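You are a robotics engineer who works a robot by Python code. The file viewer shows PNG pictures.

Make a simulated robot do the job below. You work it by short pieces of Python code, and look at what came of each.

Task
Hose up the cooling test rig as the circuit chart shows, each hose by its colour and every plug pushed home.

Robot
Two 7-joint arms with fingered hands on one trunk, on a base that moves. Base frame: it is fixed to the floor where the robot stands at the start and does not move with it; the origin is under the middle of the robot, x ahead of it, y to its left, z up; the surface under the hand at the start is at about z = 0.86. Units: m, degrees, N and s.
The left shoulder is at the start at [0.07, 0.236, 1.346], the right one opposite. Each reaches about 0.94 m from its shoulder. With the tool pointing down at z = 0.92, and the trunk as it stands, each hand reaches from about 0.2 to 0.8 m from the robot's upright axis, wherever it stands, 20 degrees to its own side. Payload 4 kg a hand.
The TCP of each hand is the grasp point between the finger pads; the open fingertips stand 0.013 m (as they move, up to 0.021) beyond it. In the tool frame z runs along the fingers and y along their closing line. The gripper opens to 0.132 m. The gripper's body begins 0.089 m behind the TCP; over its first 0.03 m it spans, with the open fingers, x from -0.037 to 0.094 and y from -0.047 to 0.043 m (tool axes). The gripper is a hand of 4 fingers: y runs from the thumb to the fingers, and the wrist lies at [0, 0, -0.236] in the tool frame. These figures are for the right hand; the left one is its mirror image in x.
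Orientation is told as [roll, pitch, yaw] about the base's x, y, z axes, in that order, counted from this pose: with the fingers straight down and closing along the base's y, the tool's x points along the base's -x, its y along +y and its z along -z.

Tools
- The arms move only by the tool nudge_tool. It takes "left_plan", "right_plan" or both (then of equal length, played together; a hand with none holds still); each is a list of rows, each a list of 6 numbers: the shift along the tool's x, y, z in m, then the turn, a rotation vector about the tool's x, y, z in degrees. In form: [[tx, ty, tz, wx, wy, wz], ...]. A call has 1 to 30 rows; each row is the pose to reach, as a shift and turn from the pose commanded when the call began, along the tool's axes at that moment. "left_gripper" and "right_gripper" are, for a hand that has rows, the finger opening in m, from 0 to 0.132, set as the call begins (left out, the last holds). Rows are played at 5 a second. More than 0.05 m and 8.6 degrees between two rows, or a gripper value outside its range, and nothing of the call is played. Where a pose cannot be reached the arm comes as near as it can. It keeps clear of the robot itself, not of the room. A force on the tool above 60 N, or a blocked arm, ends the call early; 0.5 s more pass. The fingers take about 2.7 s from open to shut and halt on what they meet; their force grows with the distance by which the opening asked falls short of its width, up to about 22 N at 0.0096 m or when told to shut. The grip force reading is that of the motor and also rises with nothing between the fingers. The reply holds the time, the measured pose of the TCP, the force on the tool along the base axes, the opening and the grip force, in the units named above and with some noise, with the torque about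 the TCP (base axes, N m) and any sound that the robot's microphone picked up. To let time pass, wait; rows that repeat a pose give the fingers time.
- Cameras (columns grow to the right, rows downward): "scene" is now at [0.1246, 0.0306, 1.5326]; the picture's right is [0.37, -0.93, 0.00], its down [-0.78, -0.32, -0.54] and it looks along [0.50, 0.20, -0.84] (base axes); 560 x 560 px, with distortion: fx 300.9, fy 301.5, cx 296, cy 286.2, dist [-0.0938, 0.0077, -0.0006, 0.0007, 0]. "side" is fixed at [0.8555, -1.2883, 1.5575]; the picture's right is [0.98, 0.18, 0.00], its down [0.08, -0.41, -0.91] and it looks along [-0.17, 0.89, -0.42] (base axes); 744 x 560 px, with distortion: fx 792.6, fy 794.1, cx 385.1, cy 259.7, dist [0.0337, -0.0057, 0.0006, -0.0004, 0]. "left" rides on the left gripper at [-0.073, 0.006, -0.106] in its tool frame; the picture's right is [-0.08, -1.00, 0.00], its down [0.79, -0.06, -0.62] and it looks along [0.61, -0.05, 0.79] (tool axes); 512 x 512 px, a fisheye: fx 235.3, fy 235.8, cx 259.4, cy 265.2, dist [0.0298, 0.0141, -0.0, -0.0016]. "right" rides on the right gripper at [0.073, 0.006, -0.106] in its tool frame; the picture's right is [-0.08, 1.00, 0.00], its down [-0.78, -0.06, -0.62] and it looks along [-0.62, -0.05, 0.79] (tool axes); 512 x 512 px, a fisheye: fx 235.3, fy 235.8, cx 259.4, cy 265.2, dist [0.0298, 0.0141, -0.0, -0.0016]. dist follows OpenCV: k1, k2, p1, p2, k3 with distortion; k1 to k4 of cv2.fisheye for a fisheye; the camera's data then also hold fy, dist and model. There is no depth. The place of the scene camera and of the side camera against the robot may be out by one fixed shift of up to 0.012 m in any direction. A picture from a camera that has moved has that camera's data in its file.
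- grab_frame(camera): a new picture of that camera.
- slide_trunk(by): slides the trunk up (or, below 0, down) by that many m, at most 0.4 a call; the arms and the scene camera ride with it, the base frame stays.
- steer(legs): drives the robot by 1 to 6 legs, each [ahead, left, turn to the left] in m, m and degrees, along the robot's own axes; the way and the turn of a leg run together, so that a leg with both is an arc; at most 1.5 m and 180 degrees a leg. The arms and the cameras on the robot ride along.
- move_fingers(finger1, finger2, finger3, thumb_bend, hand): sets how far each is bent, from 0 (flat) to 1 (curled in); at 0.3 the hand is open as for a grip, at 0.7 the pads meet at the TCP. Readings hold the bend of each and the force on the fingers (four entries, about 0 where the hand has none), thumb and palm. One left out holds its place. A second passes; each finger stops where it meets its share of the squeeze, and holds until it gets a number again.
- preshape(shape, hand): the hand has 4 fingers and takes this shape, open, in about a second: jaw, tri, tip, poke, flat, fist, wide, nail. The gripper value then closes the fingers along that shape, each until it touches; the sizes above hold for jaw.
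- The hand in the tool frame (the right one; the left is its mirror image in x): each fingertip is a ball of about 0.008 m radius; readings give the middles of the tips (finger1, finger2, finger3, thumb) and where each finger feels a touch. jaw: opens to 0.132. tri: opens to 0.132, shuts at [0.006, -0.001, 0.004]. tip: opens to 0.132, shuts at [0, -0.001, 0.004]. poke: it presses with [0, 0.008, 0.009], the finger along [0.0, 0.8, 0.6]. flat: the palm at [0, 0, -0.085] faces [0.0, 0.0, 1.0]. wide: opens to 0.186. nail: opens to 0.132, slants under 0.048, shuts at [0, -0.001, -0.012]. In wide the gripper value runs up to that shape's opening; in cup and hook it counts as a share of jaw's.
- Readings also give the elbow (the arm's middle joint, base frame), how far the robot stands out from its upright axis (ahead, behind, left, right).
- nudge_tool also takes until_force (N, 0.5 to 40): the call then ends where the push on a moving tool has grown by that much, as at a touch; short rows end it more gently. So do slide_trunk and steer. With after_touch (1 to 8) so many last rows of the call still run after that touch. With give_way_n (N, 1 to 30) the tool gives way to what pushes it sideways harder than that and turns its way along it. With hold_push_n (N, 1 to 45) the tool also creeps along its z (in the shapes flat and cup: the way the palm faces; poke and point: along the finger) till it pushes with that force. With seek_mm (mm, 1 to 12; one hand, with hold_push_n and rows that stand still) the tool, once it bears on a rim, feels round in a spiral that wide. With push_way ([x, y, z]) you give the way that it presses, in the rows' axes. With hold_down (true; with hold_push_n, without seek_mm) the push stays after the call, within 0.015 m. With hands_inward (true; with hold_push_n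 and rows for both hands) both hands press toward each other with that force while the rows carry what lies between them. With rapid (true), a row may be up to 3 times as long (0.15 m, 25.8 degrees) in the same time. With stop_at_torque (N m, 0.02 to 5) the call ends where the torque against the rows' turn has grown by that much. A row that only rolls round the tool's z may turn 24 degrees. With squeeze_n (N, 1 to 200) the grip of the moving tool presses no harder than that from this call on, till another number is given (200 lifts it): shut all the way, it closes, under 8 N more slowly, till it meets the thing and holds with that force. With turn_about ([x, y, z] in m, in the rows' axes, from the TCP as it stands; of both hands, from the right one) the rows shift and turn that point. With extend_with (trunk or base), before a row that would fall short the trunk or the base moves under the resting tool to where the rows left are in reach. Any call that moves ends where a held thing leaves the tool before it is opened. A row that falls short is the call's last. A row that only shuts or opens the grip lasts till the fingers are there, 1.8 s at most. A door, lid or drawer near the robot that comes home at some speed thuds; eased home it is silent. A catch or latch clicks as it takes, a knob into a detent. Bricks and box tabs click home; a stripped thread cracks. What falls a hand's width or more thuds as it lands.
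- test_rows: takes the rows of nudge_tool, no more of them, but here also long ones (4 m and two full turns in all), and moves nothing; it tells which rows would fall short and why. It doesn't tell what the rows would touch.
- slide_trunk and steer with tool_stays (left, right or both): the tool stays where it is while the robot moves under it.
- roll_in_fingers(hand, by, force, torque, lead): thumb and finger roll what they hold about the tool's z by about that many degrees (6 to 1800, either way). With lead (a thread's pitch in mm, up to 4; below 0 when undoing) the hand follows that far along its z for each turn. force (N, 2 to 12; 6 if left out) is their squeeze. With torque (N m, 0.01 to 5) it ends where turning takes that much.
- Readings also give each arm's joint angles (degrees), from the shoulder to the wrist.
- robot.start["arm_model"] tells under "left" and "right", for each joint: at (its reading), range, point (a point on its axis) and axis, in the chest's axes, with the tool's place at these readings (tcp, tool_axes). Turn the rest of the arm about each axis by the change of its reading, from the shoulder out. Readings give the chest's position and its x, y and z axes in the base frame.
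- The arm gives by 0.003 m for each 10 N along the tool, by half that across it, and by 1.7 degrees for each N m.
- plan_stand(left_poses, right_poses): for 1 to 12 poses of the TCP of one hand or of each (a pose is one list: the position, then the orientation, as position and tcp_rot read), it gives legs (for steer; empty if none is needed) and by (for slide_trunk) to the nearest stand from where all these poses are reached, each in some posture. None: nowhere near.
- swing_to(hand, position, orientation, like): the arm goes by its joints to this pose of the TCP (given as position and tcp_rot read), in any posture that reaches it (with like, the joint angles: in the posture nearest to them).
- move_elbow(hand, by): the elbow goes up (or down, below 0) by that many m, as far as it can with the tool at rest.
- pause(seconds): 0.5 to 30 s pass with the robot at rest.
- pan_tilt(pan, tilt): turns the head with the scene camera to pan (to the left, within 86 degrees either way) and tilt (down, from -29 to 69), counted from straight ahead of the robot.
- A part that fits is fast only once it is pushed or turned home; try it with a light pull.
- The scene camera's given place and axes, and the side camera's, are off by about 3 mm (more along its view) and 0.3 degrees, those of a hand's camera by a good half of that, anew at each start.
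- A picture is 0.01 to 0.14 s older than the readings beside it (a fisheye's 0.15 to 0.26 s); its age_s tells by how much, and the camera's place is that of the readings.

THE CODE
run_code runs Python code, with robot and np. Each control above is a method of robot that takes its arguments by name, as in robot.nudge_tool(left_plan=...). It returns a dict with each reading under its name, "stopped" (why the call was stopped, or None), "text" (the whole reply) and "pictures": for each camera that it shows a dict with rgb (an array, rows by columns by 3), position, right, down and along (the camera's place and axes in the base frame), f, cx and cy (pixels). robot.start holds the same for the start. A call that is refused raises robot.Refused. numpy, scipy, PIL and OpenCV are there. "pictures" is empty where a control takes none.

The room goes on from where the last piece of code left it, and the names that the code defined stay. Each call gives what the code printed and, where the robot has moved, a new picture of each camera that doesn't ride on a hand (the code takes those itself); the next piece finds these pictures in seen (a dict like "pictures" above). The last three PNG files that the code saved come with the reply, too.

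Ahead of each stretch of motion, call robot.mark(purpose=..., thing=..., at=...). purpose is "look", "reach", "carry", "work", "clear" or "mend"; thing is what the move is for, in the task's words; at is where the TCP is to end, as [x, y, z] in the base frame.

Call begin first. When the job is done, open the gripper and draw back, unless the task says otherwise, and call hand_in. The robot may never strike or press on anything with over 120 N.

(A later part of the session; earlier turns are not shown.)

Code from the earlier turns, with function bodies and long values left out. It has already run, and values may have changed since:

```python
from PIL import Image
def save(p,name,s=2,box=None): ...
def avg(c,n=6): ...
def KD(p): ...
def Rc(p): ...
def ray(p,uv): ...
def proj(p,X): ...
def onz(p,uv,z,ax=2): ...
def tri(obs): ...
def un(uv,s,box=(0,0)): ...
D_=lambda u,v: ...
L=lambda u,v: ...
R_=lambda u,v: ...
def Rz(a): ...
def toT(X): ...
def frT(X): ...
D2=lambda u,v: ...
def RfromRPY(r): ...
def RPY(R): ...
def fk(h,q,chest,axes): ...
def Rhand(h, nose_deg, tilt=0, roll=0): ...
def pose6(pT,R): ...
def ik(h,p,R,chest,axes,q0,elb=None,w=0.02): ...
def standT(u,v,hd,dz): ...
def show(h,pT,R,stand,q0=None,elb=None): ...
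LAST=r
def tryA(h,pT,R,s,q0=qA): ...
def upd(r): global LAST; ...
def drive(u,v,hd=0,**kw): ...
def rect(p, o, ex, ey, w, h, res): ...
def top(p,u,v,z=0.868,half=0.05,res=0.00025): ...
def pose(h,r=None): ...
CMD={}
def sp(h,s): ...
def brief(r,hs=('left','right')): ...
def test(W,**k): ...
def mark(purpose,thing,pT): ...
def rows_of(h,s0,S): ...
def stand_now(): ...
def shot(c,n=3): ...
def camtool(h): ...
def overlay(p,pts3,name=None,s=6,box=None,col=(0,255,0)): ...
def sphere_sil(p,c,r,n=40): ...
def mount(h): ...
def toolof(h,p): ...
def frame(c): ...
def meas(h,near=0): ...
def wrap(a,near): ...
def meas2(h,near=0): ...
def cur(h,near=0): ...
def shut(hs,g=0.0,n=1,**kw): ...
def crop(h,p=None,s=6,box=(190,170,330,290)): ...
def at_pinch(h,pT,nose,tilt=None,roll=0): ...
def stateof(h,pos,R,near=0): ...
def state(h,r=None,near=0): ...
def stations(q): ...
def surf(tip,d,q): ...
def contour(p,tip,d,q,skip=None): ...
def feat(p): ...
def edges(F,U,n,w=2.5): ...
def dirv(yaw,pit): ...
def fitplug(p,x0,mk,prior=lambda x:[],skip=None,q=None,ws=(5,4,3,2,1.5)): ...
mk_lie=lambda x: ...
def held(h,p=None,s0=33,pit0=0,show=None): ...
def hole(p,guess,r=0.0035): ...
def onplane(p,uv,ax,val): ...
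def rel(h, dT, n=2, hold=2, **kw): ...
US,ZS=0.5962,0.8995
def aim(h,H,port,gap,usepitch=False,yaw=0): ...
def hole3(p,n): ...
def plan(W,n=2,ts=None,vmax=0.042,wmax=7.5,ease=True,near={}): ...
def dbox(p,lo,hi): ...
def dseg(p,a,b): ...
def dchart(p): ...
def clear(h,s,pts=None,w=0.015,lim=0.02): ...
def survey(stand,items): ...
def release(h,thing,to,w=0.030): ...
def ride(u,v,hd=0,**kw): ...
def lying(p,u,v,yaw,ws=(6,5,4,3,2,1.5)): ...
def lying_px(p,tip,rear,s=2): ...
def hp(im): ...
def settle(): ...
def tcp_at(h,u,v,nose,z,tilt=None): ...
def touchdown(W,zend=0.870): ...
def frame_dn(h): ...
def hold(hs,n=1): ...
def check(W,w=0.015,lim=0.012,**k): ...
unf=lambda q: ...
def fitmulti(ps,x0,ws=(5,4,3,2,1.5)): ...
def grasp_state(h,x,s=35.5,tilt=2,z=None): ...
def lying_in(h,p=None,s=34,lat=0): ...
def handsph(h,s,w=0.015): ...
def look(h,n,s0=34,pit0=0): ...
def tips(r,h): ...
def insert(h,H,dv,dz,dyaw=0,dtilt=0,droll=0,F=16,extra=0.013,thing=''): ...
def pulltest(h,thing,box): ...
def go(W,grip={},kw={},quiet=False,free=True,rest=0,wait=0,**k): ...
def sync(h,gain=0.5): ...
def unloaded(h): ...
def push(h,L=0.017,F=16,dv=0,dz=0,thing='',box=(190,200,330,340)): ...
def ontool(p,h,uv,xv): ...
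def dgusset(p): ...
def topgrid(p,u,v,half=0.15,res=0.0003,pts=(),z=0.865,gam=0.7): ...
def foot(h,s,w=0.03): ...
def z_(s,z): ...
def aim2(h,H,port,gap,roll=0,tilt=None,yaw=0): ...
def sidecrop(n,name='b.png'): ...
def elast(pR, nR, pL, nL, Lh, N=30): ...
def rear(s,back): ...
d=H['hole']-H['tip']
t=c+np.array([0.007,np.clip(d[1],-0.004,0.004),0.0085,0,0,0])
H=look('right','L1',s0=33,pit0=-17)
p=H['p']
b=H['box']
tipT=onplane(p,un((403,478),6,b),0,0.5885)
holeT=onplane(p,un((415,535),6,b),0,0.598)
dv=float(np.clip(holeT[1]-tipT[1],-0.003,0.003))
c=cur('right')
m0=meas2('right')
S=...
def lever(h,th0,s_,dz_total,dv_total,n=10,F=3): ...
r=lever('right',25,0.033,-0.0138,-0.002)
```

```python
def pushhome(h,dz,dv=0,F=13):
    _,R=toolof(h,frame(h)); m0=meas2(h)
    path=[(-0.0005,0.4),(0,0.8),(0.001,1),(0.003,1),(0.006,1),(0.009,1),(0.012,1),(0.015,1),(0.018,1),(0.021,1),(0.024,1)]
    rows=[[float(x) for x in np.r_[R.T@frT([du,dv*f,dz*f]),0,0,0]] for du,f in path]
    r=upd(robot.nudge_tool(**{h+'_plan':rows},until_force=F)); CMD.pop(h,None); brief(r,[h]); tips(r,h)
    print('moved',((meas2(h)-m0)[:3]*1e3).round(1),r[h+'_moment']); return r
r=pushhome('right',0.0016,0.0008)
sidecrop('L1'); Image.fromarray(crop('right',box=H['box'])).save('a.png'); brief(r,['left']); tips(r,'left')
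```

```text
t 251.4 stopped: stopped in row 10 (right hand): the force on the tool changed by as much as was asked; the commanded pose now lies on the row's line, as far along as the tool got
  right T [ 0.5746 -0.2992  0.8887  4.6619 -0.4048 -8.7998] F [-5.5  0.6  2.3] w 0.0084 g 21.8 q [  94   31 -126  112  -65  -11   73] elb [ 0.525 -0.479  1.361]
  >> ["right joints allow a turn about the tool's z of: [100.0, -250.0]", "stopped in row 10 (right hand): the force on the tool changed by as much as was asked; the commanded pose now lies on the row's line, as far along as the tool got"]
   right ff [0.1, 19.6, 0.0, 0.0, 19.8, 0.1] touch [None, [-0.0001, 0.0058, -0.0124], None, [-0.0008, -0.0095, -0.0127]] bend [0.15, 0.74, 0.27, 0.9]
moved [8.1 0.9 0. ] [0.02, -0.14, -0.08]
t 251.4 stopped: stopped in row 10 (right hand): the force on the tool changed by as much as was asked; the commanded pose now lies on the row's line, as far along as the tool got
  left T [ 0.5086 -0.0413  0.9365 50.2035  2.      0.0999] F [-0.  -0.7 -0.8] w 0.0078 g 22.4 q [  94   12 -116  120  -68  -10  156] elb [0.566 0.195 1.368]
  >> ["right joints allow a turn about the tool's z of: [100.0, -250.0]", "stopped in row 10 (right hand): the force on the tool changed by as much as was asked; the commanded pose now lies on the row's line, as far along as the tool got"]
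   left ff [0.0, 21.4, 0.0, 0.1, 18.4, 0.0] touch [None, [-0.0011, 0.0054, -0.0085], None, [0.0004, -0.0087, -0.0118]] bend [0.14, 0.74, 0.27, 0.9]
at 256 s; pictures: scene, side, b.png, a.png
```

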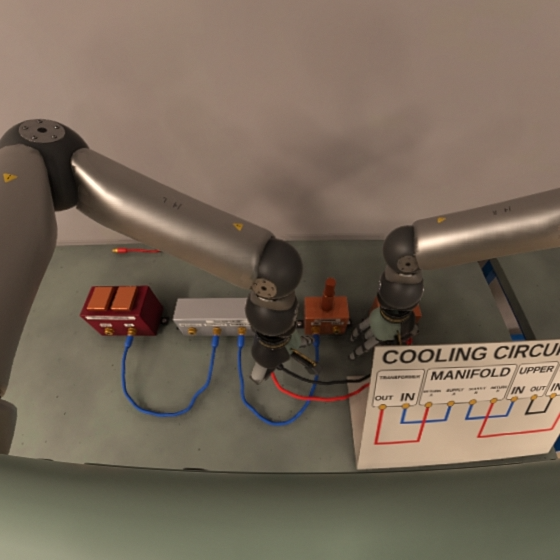

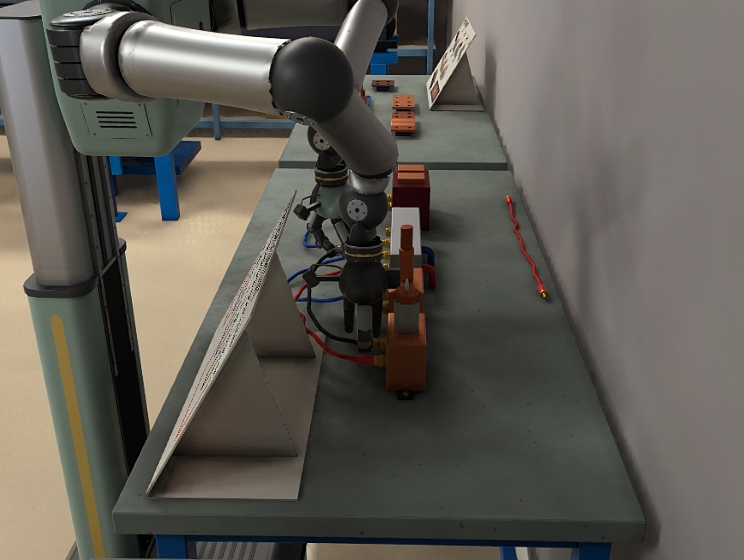

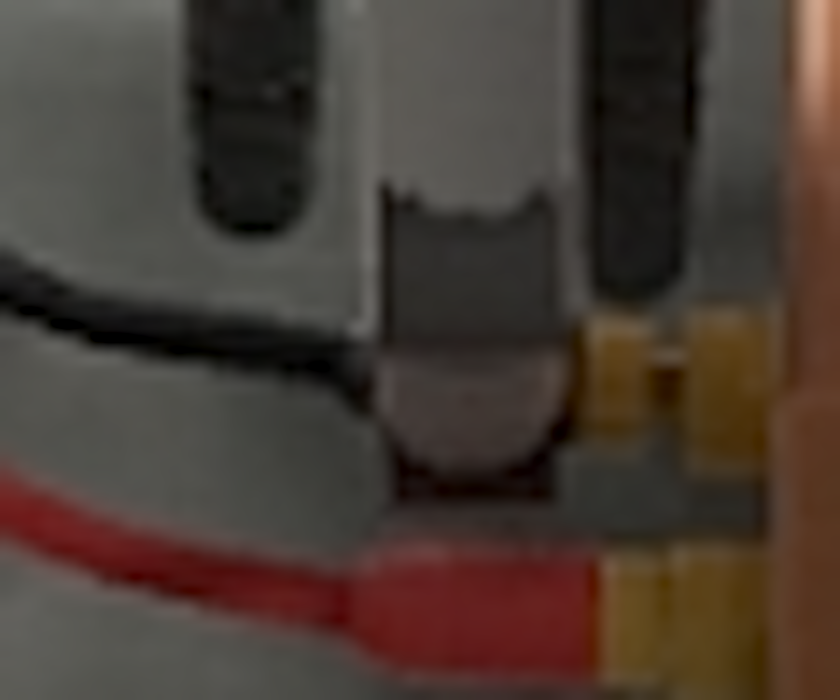

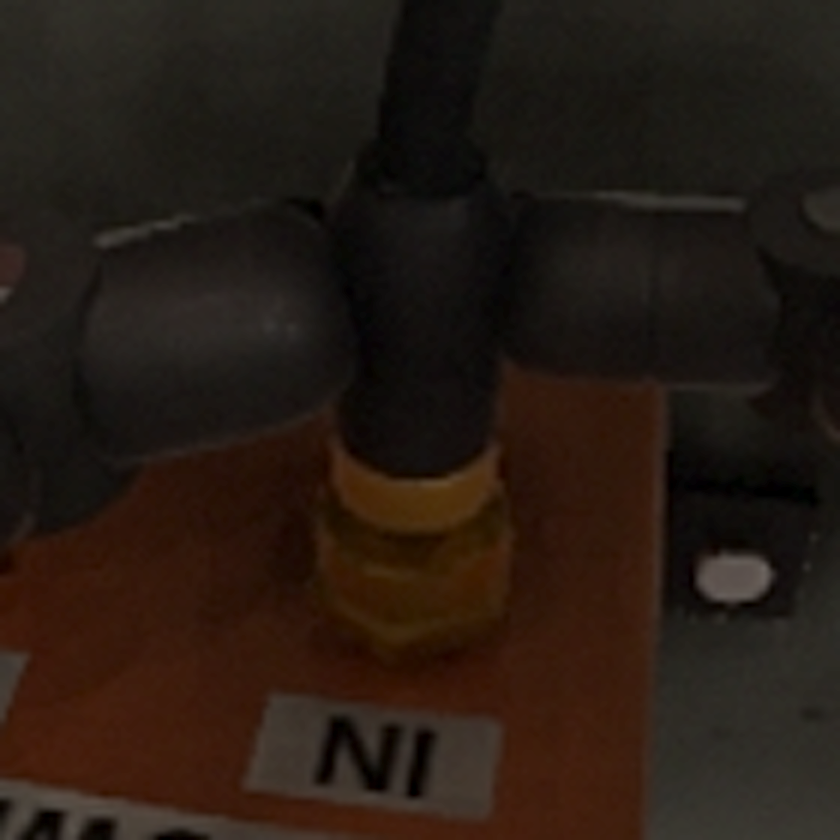

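```python
r=push('right',L=0.016,F=15,thing='black hose plug into LOWER IN',box=H['box'])
sidecrop('L1'); tips(r,'left'); Image.fromarray(crop('left',box=(190,200,330,330))).save('c.png')
```

```text
t 261.8 stopped: stopped in row 6 (right hand): the force on the tool changed by as much as was asked; the commanded pose now lies on the row's line, as far along as the tool got heard: snap
  right T [ 0.5793 -0.3004  0.8892  4.8071 -0.7081 -8.6993] F [-5.1 -0.2  0. ] w 0.0083 g 21.6 q [  94   32 -126  111  -65  -11   72] elb [ 0.527 -0.482  1.357]
  >> ["right joints allow a turn about the tool's z of: [100.0, -250.0]", 'heard: snap', "stopped in row 6 (right hand): the force on the tool changed by as much as was asked; the commanded pose now lies on the row's line, as far along as the tool got"]
  moved (mm) [ 5.4 -1.8 -1.4]
   right ff [0.1, 19.1, 0.0, 0.0, 19.1, 0.1] touch [None, [-0.0005, 0.0058, -0.012], None, [-0.0002, -0.0081, -0.0135]] bend [0.15, 0.73, 0.27, 0.9]
   left ff [0.0, 0.0, 0.0, 0.1, 0.0, 0.1] touch None bend [0.22, 0.77, 0.25, 0.88]
at 262 s; pictures: scene, side, a.png, b.png, c.png
```

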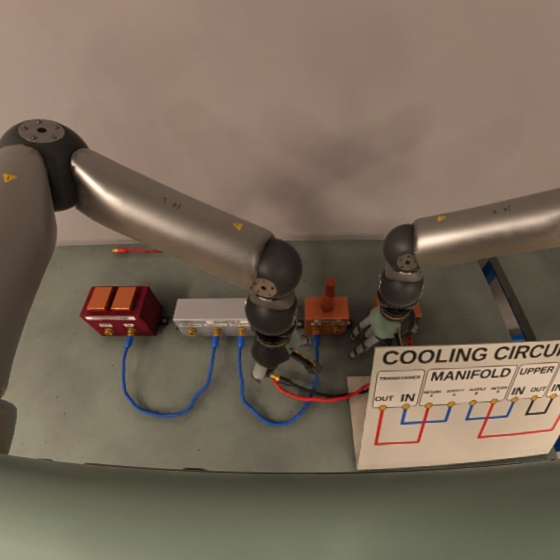

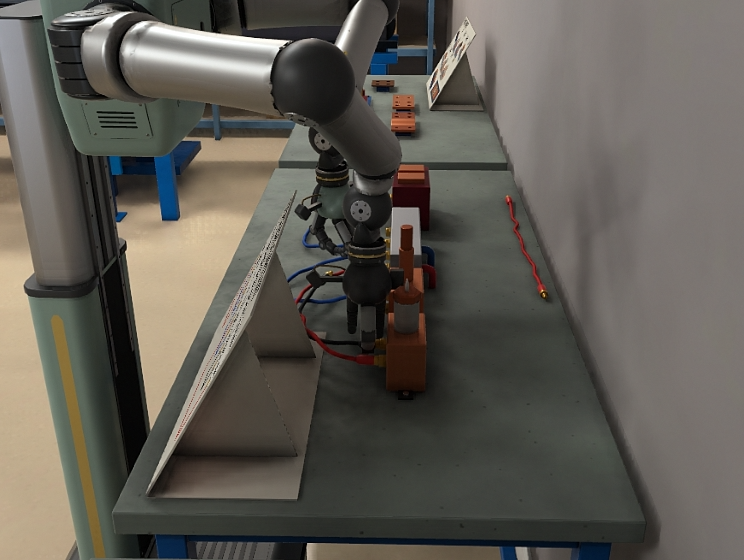

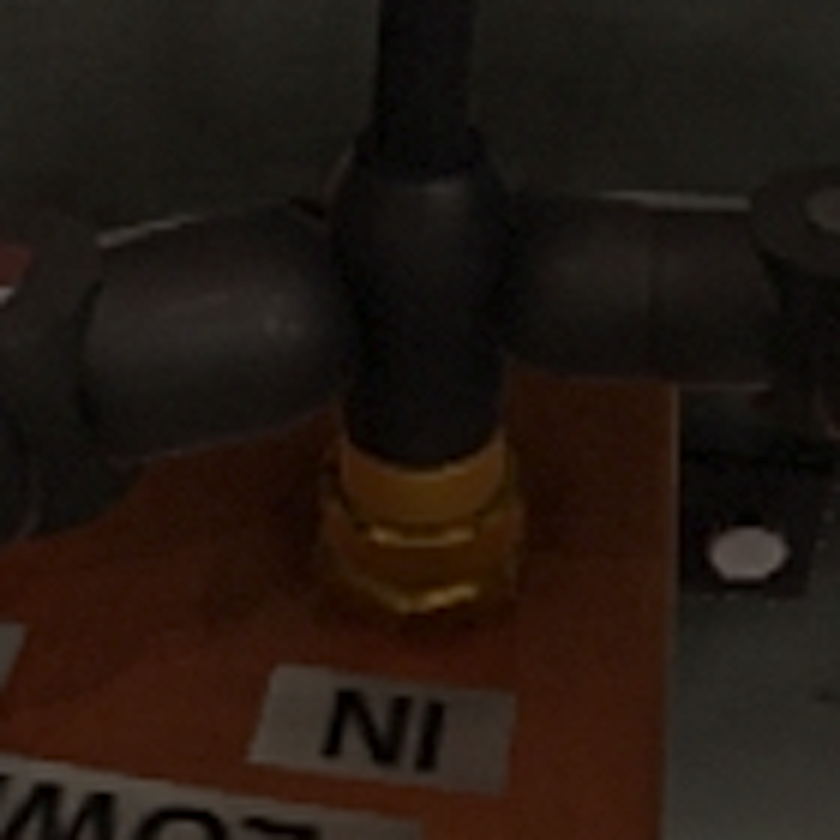

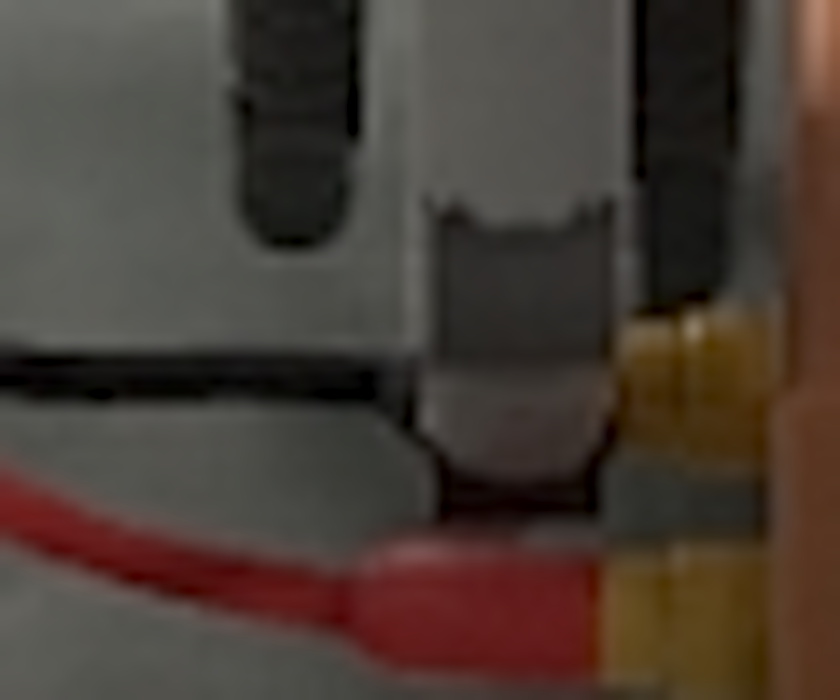

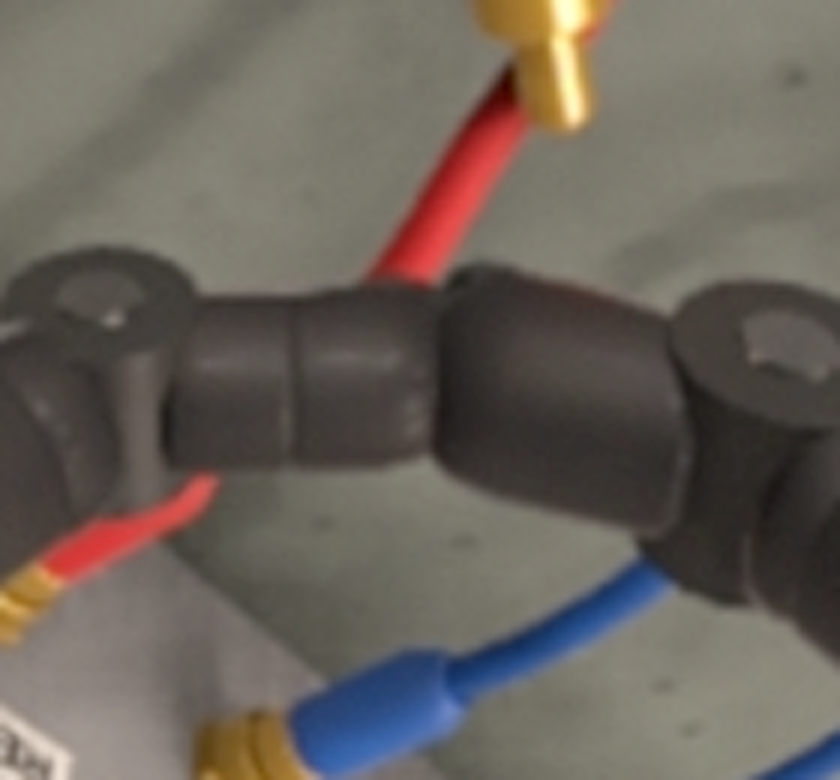

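```python
r=pulltest('right','black hose plug in LOWER IN',H['box']); tips(r,'right'); print(r['text'])
save(frame('left'),'a.png',2); save(frame('scene'),'b.png',5,(220,300,440,470)); save(frame('side'),'c.png',7,(240,220,400,400))
```

```text
t 262.8 stopped: None
  right T [ 0.5799 -0.3004  0.8898  4.5774 -0.506  -8.7997] F [ 5.3 -0.6 -2.3] w 0.0077 g 21.9 q [  94   32 -126  112  -66  -11   73] elb [ 0.524 -0.479  1.358]
  >> ["right joints allow a turn about the tool's z of: [100.0, -250.0]"]
  moved (mm) [-0.4  0.9  1.5]
   right ff [0.0, 18.6, 0.0, 0.1, 18.4, 0.2] touch [None, [0.0004, 0.0057, -0.0116], None, [0.0009, -0.0086, -0.0118]] bend [0.15, 0.73, 0.27, 0.9]
time_s: 262.8
left_position: [0.5106, 0.0397, 0.9366]
left_tcp_rot: [-0.1, 1.9, -120.9]
left_wrist_force: [-0.1, -0.7, -0.4]
left_mean force: [0.01, -0.59, 0.11]
left_moment: [-0.02, 0.01, 0.02]
left_grip_width: 0.0
left_gripper_force: 22.1
left_shape: nail
left_bend: [0.26, 0.77, 0.27, 0.88]
left_finger forces: [0.1, 0.0, 0.0, 0.0, 0.1, 0.1]
left_fingertips: [[-0.0225, 0.0777, 0.0034], [-0.0005, 0.0027, -0.0124], [0.0229, 0.0786, 0.0038], [0.0004, -0.0097, -0.0132]]
left_joint angles: [94.4, 12.4, -116.1, 120.5, -67.8, -9.7, 156.2]
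left_elbow: [0.5261, 0.2828, 1.367]
right_position: [0.6198, -0.206, 0.8898]
right_tcp_rot: [-8.8, 0.5, 13.5]
right_wrist_force: [5.3, 0.2, -2.3]
right_mean force: [4.31, 0.03, -1.96]
right_moment: [0.0, 0.03, -0.02]
right_grip_width: 0.0077
right_gripper_force: 21.9
right_shape: nail
right_bend: [0.15, 0.73, 0.27, 0.9]
right_finger forces: [0.0, 18.6, 0.0, 0.1, 18.4, 0.2]
right_fingertips: [[0.0227, 0.0895, -0.0006], [0.0001, 0.0106, -0.0107], [-0.0234, 0.0767, 0.0042], [0.0003, -0.0146, -0.0126]]
right_touch: [-, [0.0004, 0.0057, -0.0116], -, [0.0009, -0.0086, -0.0118]]
right_joint angles: [93.9, 31.7, -126.1, 111.8, -65.5, -11.3, 72.8]
right_elbow: [0.5924, -0.3916, 1.3584]
right joints allow a turn about the tool's z of: [100.0, -250.0]
trunk travel left (down, up): [-0.836, 0.104]
robot x, y, heading: [0.1597, -0.0587, 8.4]
stands out: [0.502, 0.288, 0.358, 0.477]
chest position: [0.1657, -0.0565, 1.3558]
chest axes: [[0.9891, 0.1472, -0.0045], [-0.1472, 0.9891, 0.0008], [0.0045, -0.0001, 1.0]]
head pan, tilt: [0.0, 55.0]
at 263 s; pictures: scene, side, a.png, b.png, c.png
```

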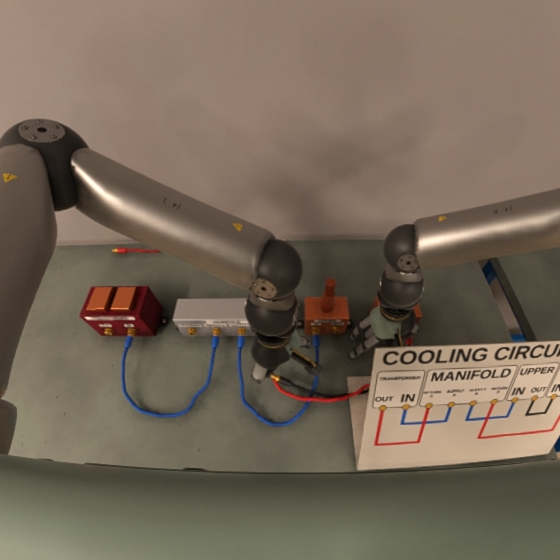

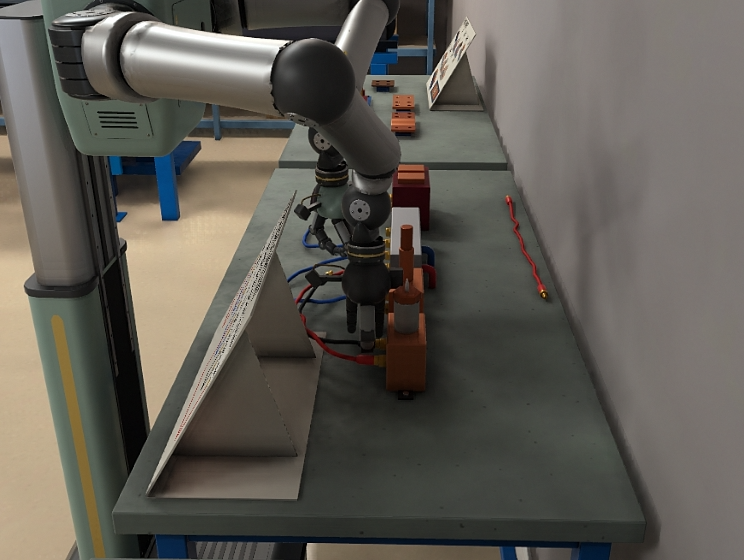

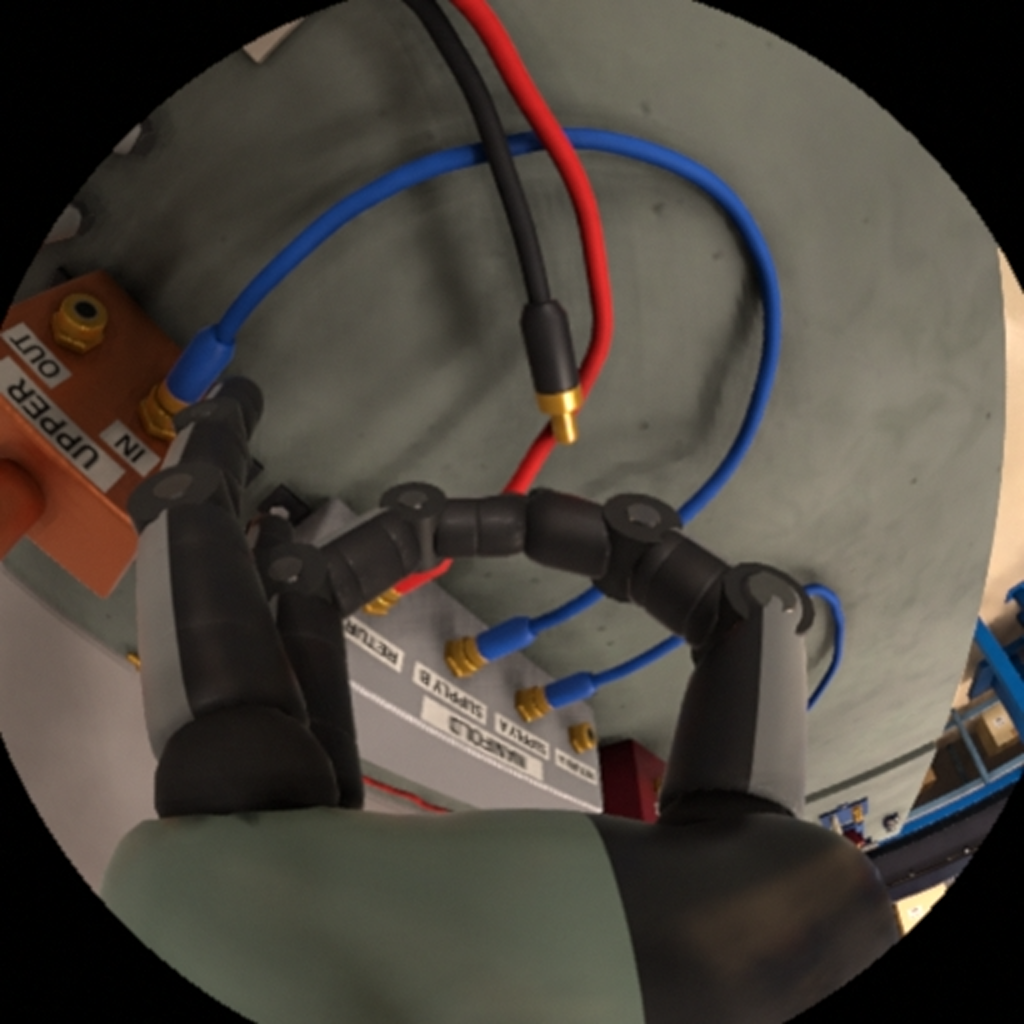

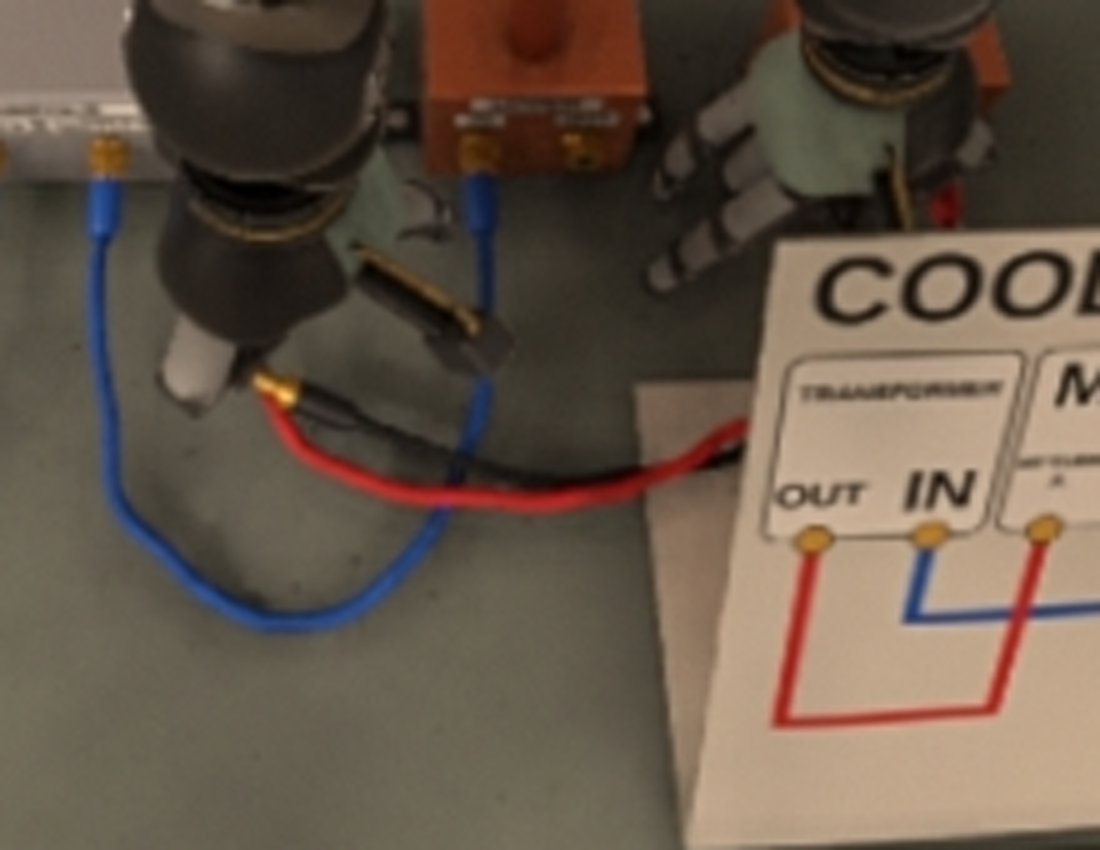

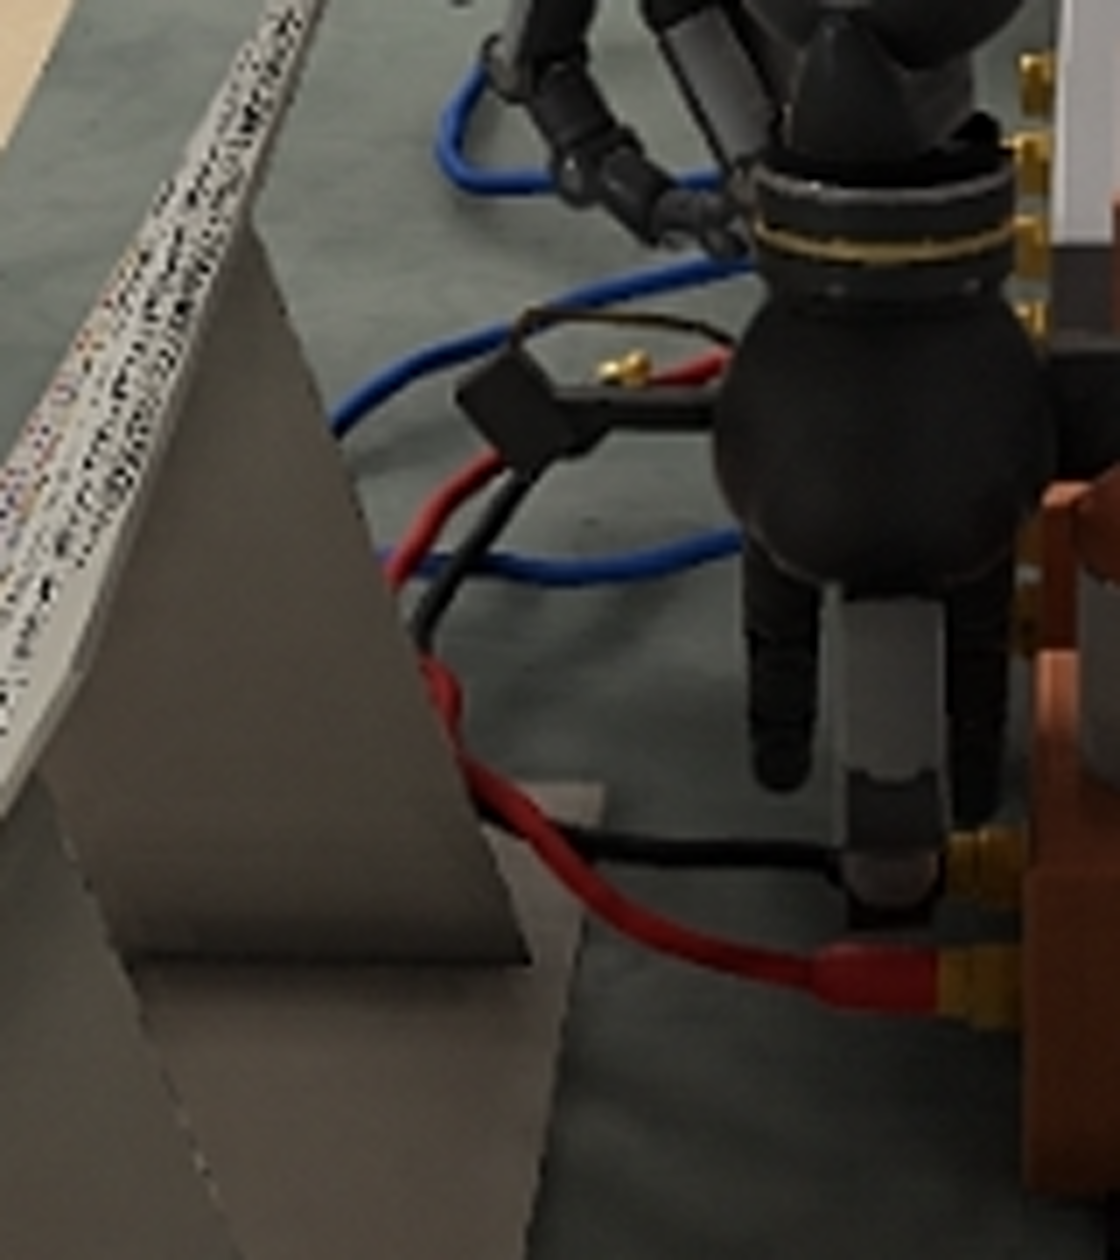

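```python
pl=frame('left'); sc=frame('scene'); sd=frame('side'); pr=frame('right')
tipo=[(pl,un((567,443),2)),(sc,un((254,376),5,(220,300))),(sd,un((643,354),7,(240,220)))]
X,res=tri(tipo); print('tip',toT(X).round(4),res)
X2,res=tri([(pl,un((541,303),2)),(sc,un((358,418),5,(220,300)))]); print('rear',toT(X2).round(4),res)
save(pl,'a.png',7,(225,110,345,260)); save(sc,'b.png',14,(260,360,330,410)); save(sd,'c.png',16,(300,260,355,305))
print(toT(pl['position']),toT(sc['position']))
```

```text
tip [ 0.4988 -0.0289  0.8993] [array([0.1, 2.3]), array([ 0.3, -0.3]), array([-0.7,  0.6])]
rear [ 0.4788 -0.0744  0.899 ] [array([-0.2,  1.3]), array([0.3, 0.3])]
[ 0.4652 -0.1039  1.0399] [ 0.2842 -0.083   1.5464]
at 263 s; pictures: a.png, b.png, c.png
```

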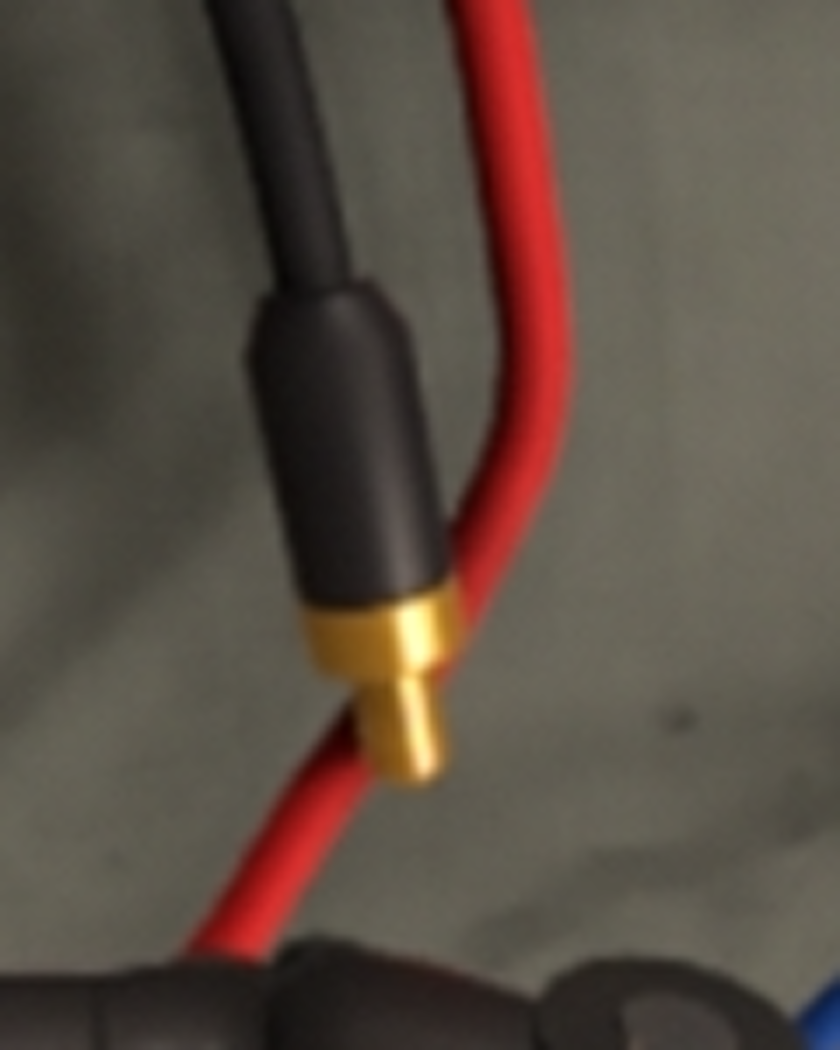

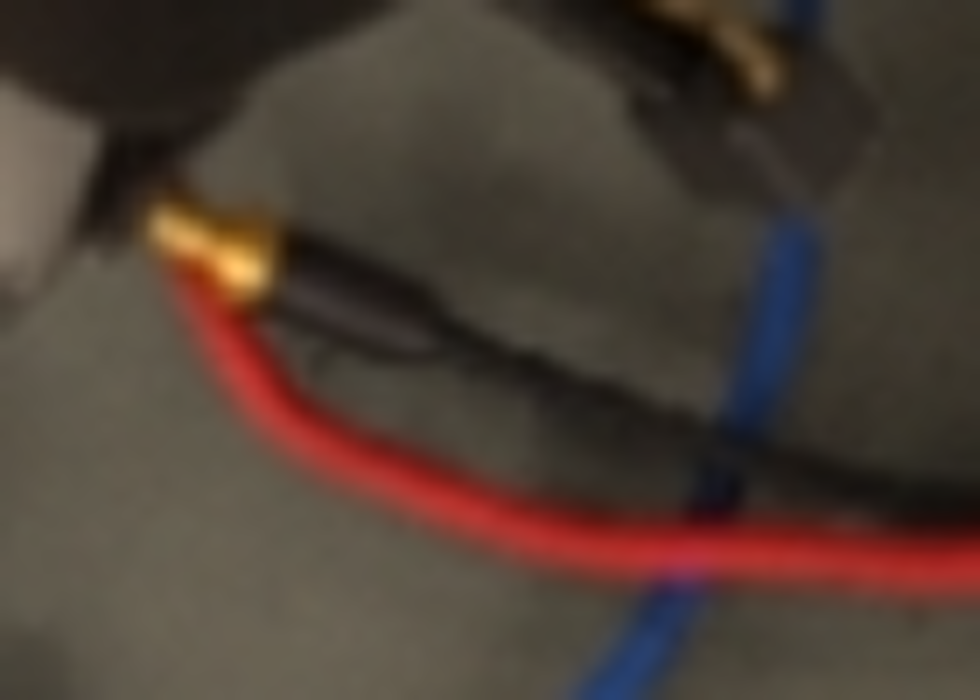

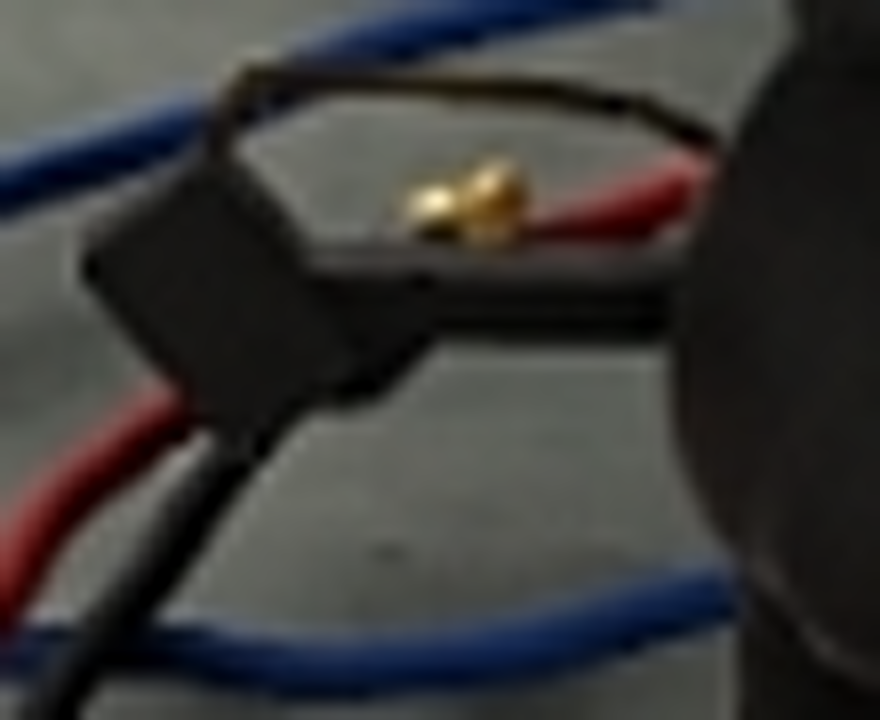

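```python
x,ptsm=fitmulti([pl],[498.8,-28.9,899.3,66,0]); print(x.round(1)); overlay(pl,ptsm[0],'a.png')
tipB=np.array([0.4988,-0.0289,0.8993]); dB=toT(dirv(66,0)); gB=at_pinch('right',tipB-dB*0.036,66,0,9); print(gB.round(4))
SPARE={'left':0,'right':0}
cl=cur('left',50); cr=cur('right')
W={'right':[[cr[0]-0.009,cr[1]+0.001,0.905,4,0,-9],[0.56,-0.28,0.94,4,0,-5],[0.545,-0.19,0.955,16,0,0],[0.51,-0.10,0.958,48,0,6],z_(gB,0.945)],
   'left':[[0.515,-0.02,0.975,50,2,0],[0.535,0.05,1.03,54,2,0],[0.59,0.13,1.07,64,2,0],[0.66,0.17,1.08,78,2,0],[0.70,0.18,1.08,86,2,0]]}
check(W,w=0.028,lim=0.012)
q=np.array(LAST['right_joint angles'])
for s in (gB,at_pinch('right',(0.553,-0.18,ZS),0,2,9),at_pinch('right',(0.576,-0.18,ZS),0,2,9)):
    q1,e,a,pts=ik('right',*sp('right',s),*stand_now(),q); print(q1.round(),round(e,4),clear('right',s,pts))
```

```text
[498.3 -29.2 895.5  66.8   6.2]
[ 0.4823 -0.061   0.8895 66.      0.      9.    ]
16 rows
   right 0 [ 0.579 -0.3    0.893  4.563 -0.466 -8.829] ikerr 0.0 {'U': (0.006, 15)}
   right 1 [ 0.575 -0.299  0.898  4.219 -0.181 -8.97 ] ikerr 0.0 {'U': (0.009, 15)}
   right 7 [ 0.543 -0.181  0.955 18.082  0.     0.568] ikerr 0.0 {'chart': (0.007, 4)}
   right 8 [ 0.535 -0.157  0.957 25.042  0.     2.097] ikerr 0.0 {'chart': (0.007, 4)}
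   right 9 [ 0.527 -0.136  0.957 32.927  0.     3.506] ikerr 0.0 {'chart': (0.011, 4)}
   left 0 [ 0.51  -0.038  0.942 50.036  1.986  0.004] ikerr 0.0 {'U': (0.01, 18)}
  hand gap min 0.082 span [0.275 0.282 0.296 0.319 0.341 0.351 0.347 0.341 0.336 0.333 0.332 0.332 0.337 0.345 0.35  0.352]
16 rows: every row is in reach
left fingertips at the last pose, as now bent (base frame): [[0.742, 0.271, 1.075], [0.666, 0.287, 1.091], [0.738, 0.317, 1.076], [0.654, 0.286, 1.091]]
right fingertips at the last pose, as now bent (base frame): [[0.393, 0.017, 0.959], [0.475, 0.018, 0.957], [0.415, 0.058, 0.952], [0.5, 0.012, 0.954]]
[  90.    5. -120.  108.  -56.   -2.   34.] 0.0 {}
[  88.   31. -119.  116.  -54.  -15.   79.] 0.0 {}
[  88.   30. -119.  112.  -53.  -12.   77.] 0.0 {'U': (0.002, 15)}
at 263 s; pictures: scene, side, a.png
```

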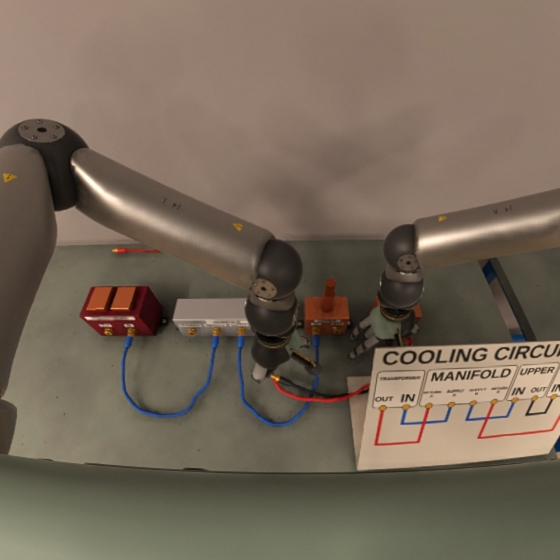

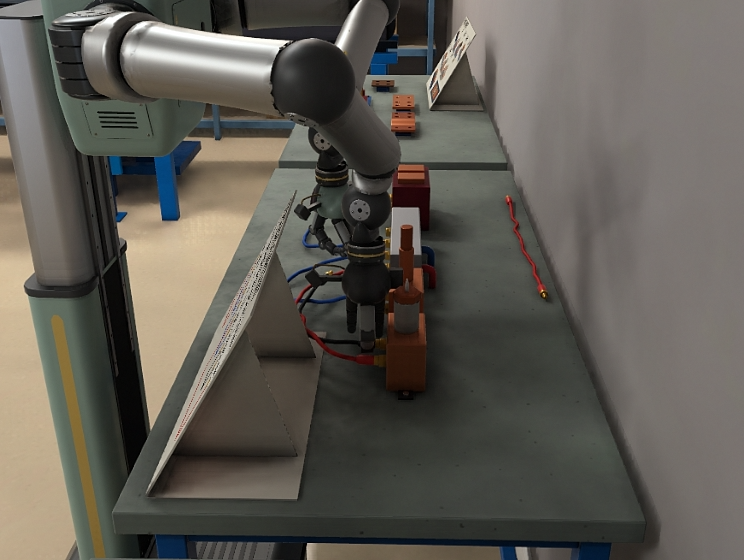

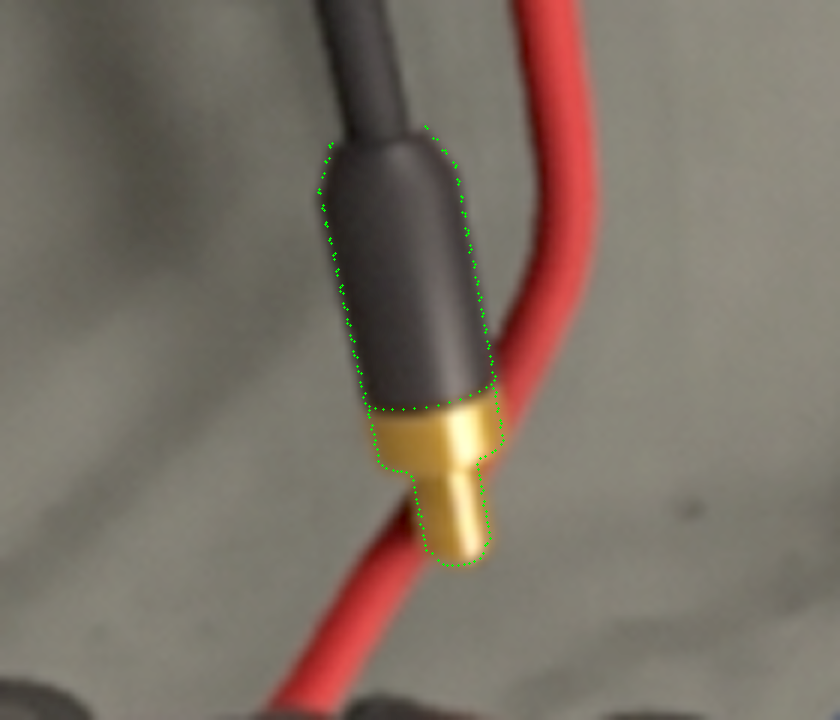

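```python
mark('clear','black hose plug in LOWER IN',(0.56,-0.28,0.94))
r=upd(robot.nudge_tool(left_plan=[[0,0,-0.004,0,0,0]],right_plan=[[0,0,0,0,0,0]],left_gripper=0.03,right_gripper=0.0205)); brief(r); CMD.clear(); tips(r,'right')
if max(r['right_finger forces'])<6:
    cr=cur('right')
    W['right']=[[cr[0]-0.009,cr[1]+0.001,0.905,4,0,-9],[0.56,-0.28,0.935,4,0,-5],[0.553,-0.19,0.943,11,0,0],[0.515,-0.10,0.948,43,0,6],z_(gB,0.94)]
    check(W,w=0.021,lim=0.01)
    mark('mend','black hose plug that slipped out of the left pinch',z_(gB,0.94))
    r=go(W,rest=2)
    pr=frame_dn('right'); sd=frame('side'); sc=frame('scene'); save(pr,'a.png',2); save(sd,'b.png',7,(240,220,400,400))
```

```text
t 264.3 stopped: None
  left T [ 0.508  -0.0405  0.9401 50.1     2.1     0.    ] F [ 0.6 -0.3 -0.7] w 0.0101 g 0.0 q [  95   13 -116  121  -68   -9  156] elb [0.566 0.2   1.372]
  right T [ 0.5805 -0.2993  0.8896  4.7071 -0.7081 -8.6993] F [ 0.5 -0.4  0.6] w 0.0099 g 0.0 q [  94   32 -126  111  -66  -11   72] elb [ 0.524 -0.479  1.358]
  >> ["left joints allow a turn about the tool's z of: [340.0, -20.0]", "right joints allow a turn about the tool's z of: [100.0, -250.0]"]
   right ff [0.0, 1.5, 0.0, 0.0, 1.9, 0.1] touch [None, [0.0011, 0.0061, -0.0109], None, [-0.0006, -0.0087, -0.0123]] bend [0.15, 0.72, 0.27, 0.55]
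18 rows
   right 0 [ 0.579 -0.299  0.892  4.631 -0.554 -8.806] ikerr 0.0 {'U': (0.005, 15)}
   right 1 [ 0.576 -0.298  0.897  4.294 -0.259 -8.953] ikerr 0.0 {'U': (0.008, 15)}
  hand gap min 0.083 span [0.274 0.28  0.292 0.312 0.335 0.351 0.353 0.348 0.341 0.337 0.334 0.333 0.334 0.338 0.343 0.349 0.352 0.354]
18 rows: every row is in reach
left fingertips at the last pose, as now bent (base frame): [[0.767, 0.273, 1.09], [0.685, 0.289, 1.09], [0.762, 0.319, 1.091], [0.639, 0.285, 1.09]]
right fingertips at the last pose, as now bent (base frame): [[0.39, 0.017, 0.958], [0.469, 0.019, 0.953], [0.408, 0.059, 0.953], [0.505, 0.009, 0.949]]
t 269.5 stopped: None
  right T [ 0.4811 -0.0621  0.9395 65.6158  0.1012  9.    ] F [-0.2  0.2  0.1] w 0.0219 g 0.0 q [  95    7 -116  115  -59    1   39] elb [ 0.565 -0.333  1.372]
  left T [ 0.7007  0.1803  1.08   85.9033  1.9     0.0999] F [ 0.3 -0.2  0.4] w 0.0295 g 0.1 q [ 115   40 -120   99  -75   15  142] elb [0.486 0.353 1.463]
  >> ["left joints allow a turn about the tool's z of: [320.0, -30.0]", "right joints allow a turn about the tool's z of: [140.0, -220.0]"]
at 270 s; pictures: scene, side, a.png, b.png
```

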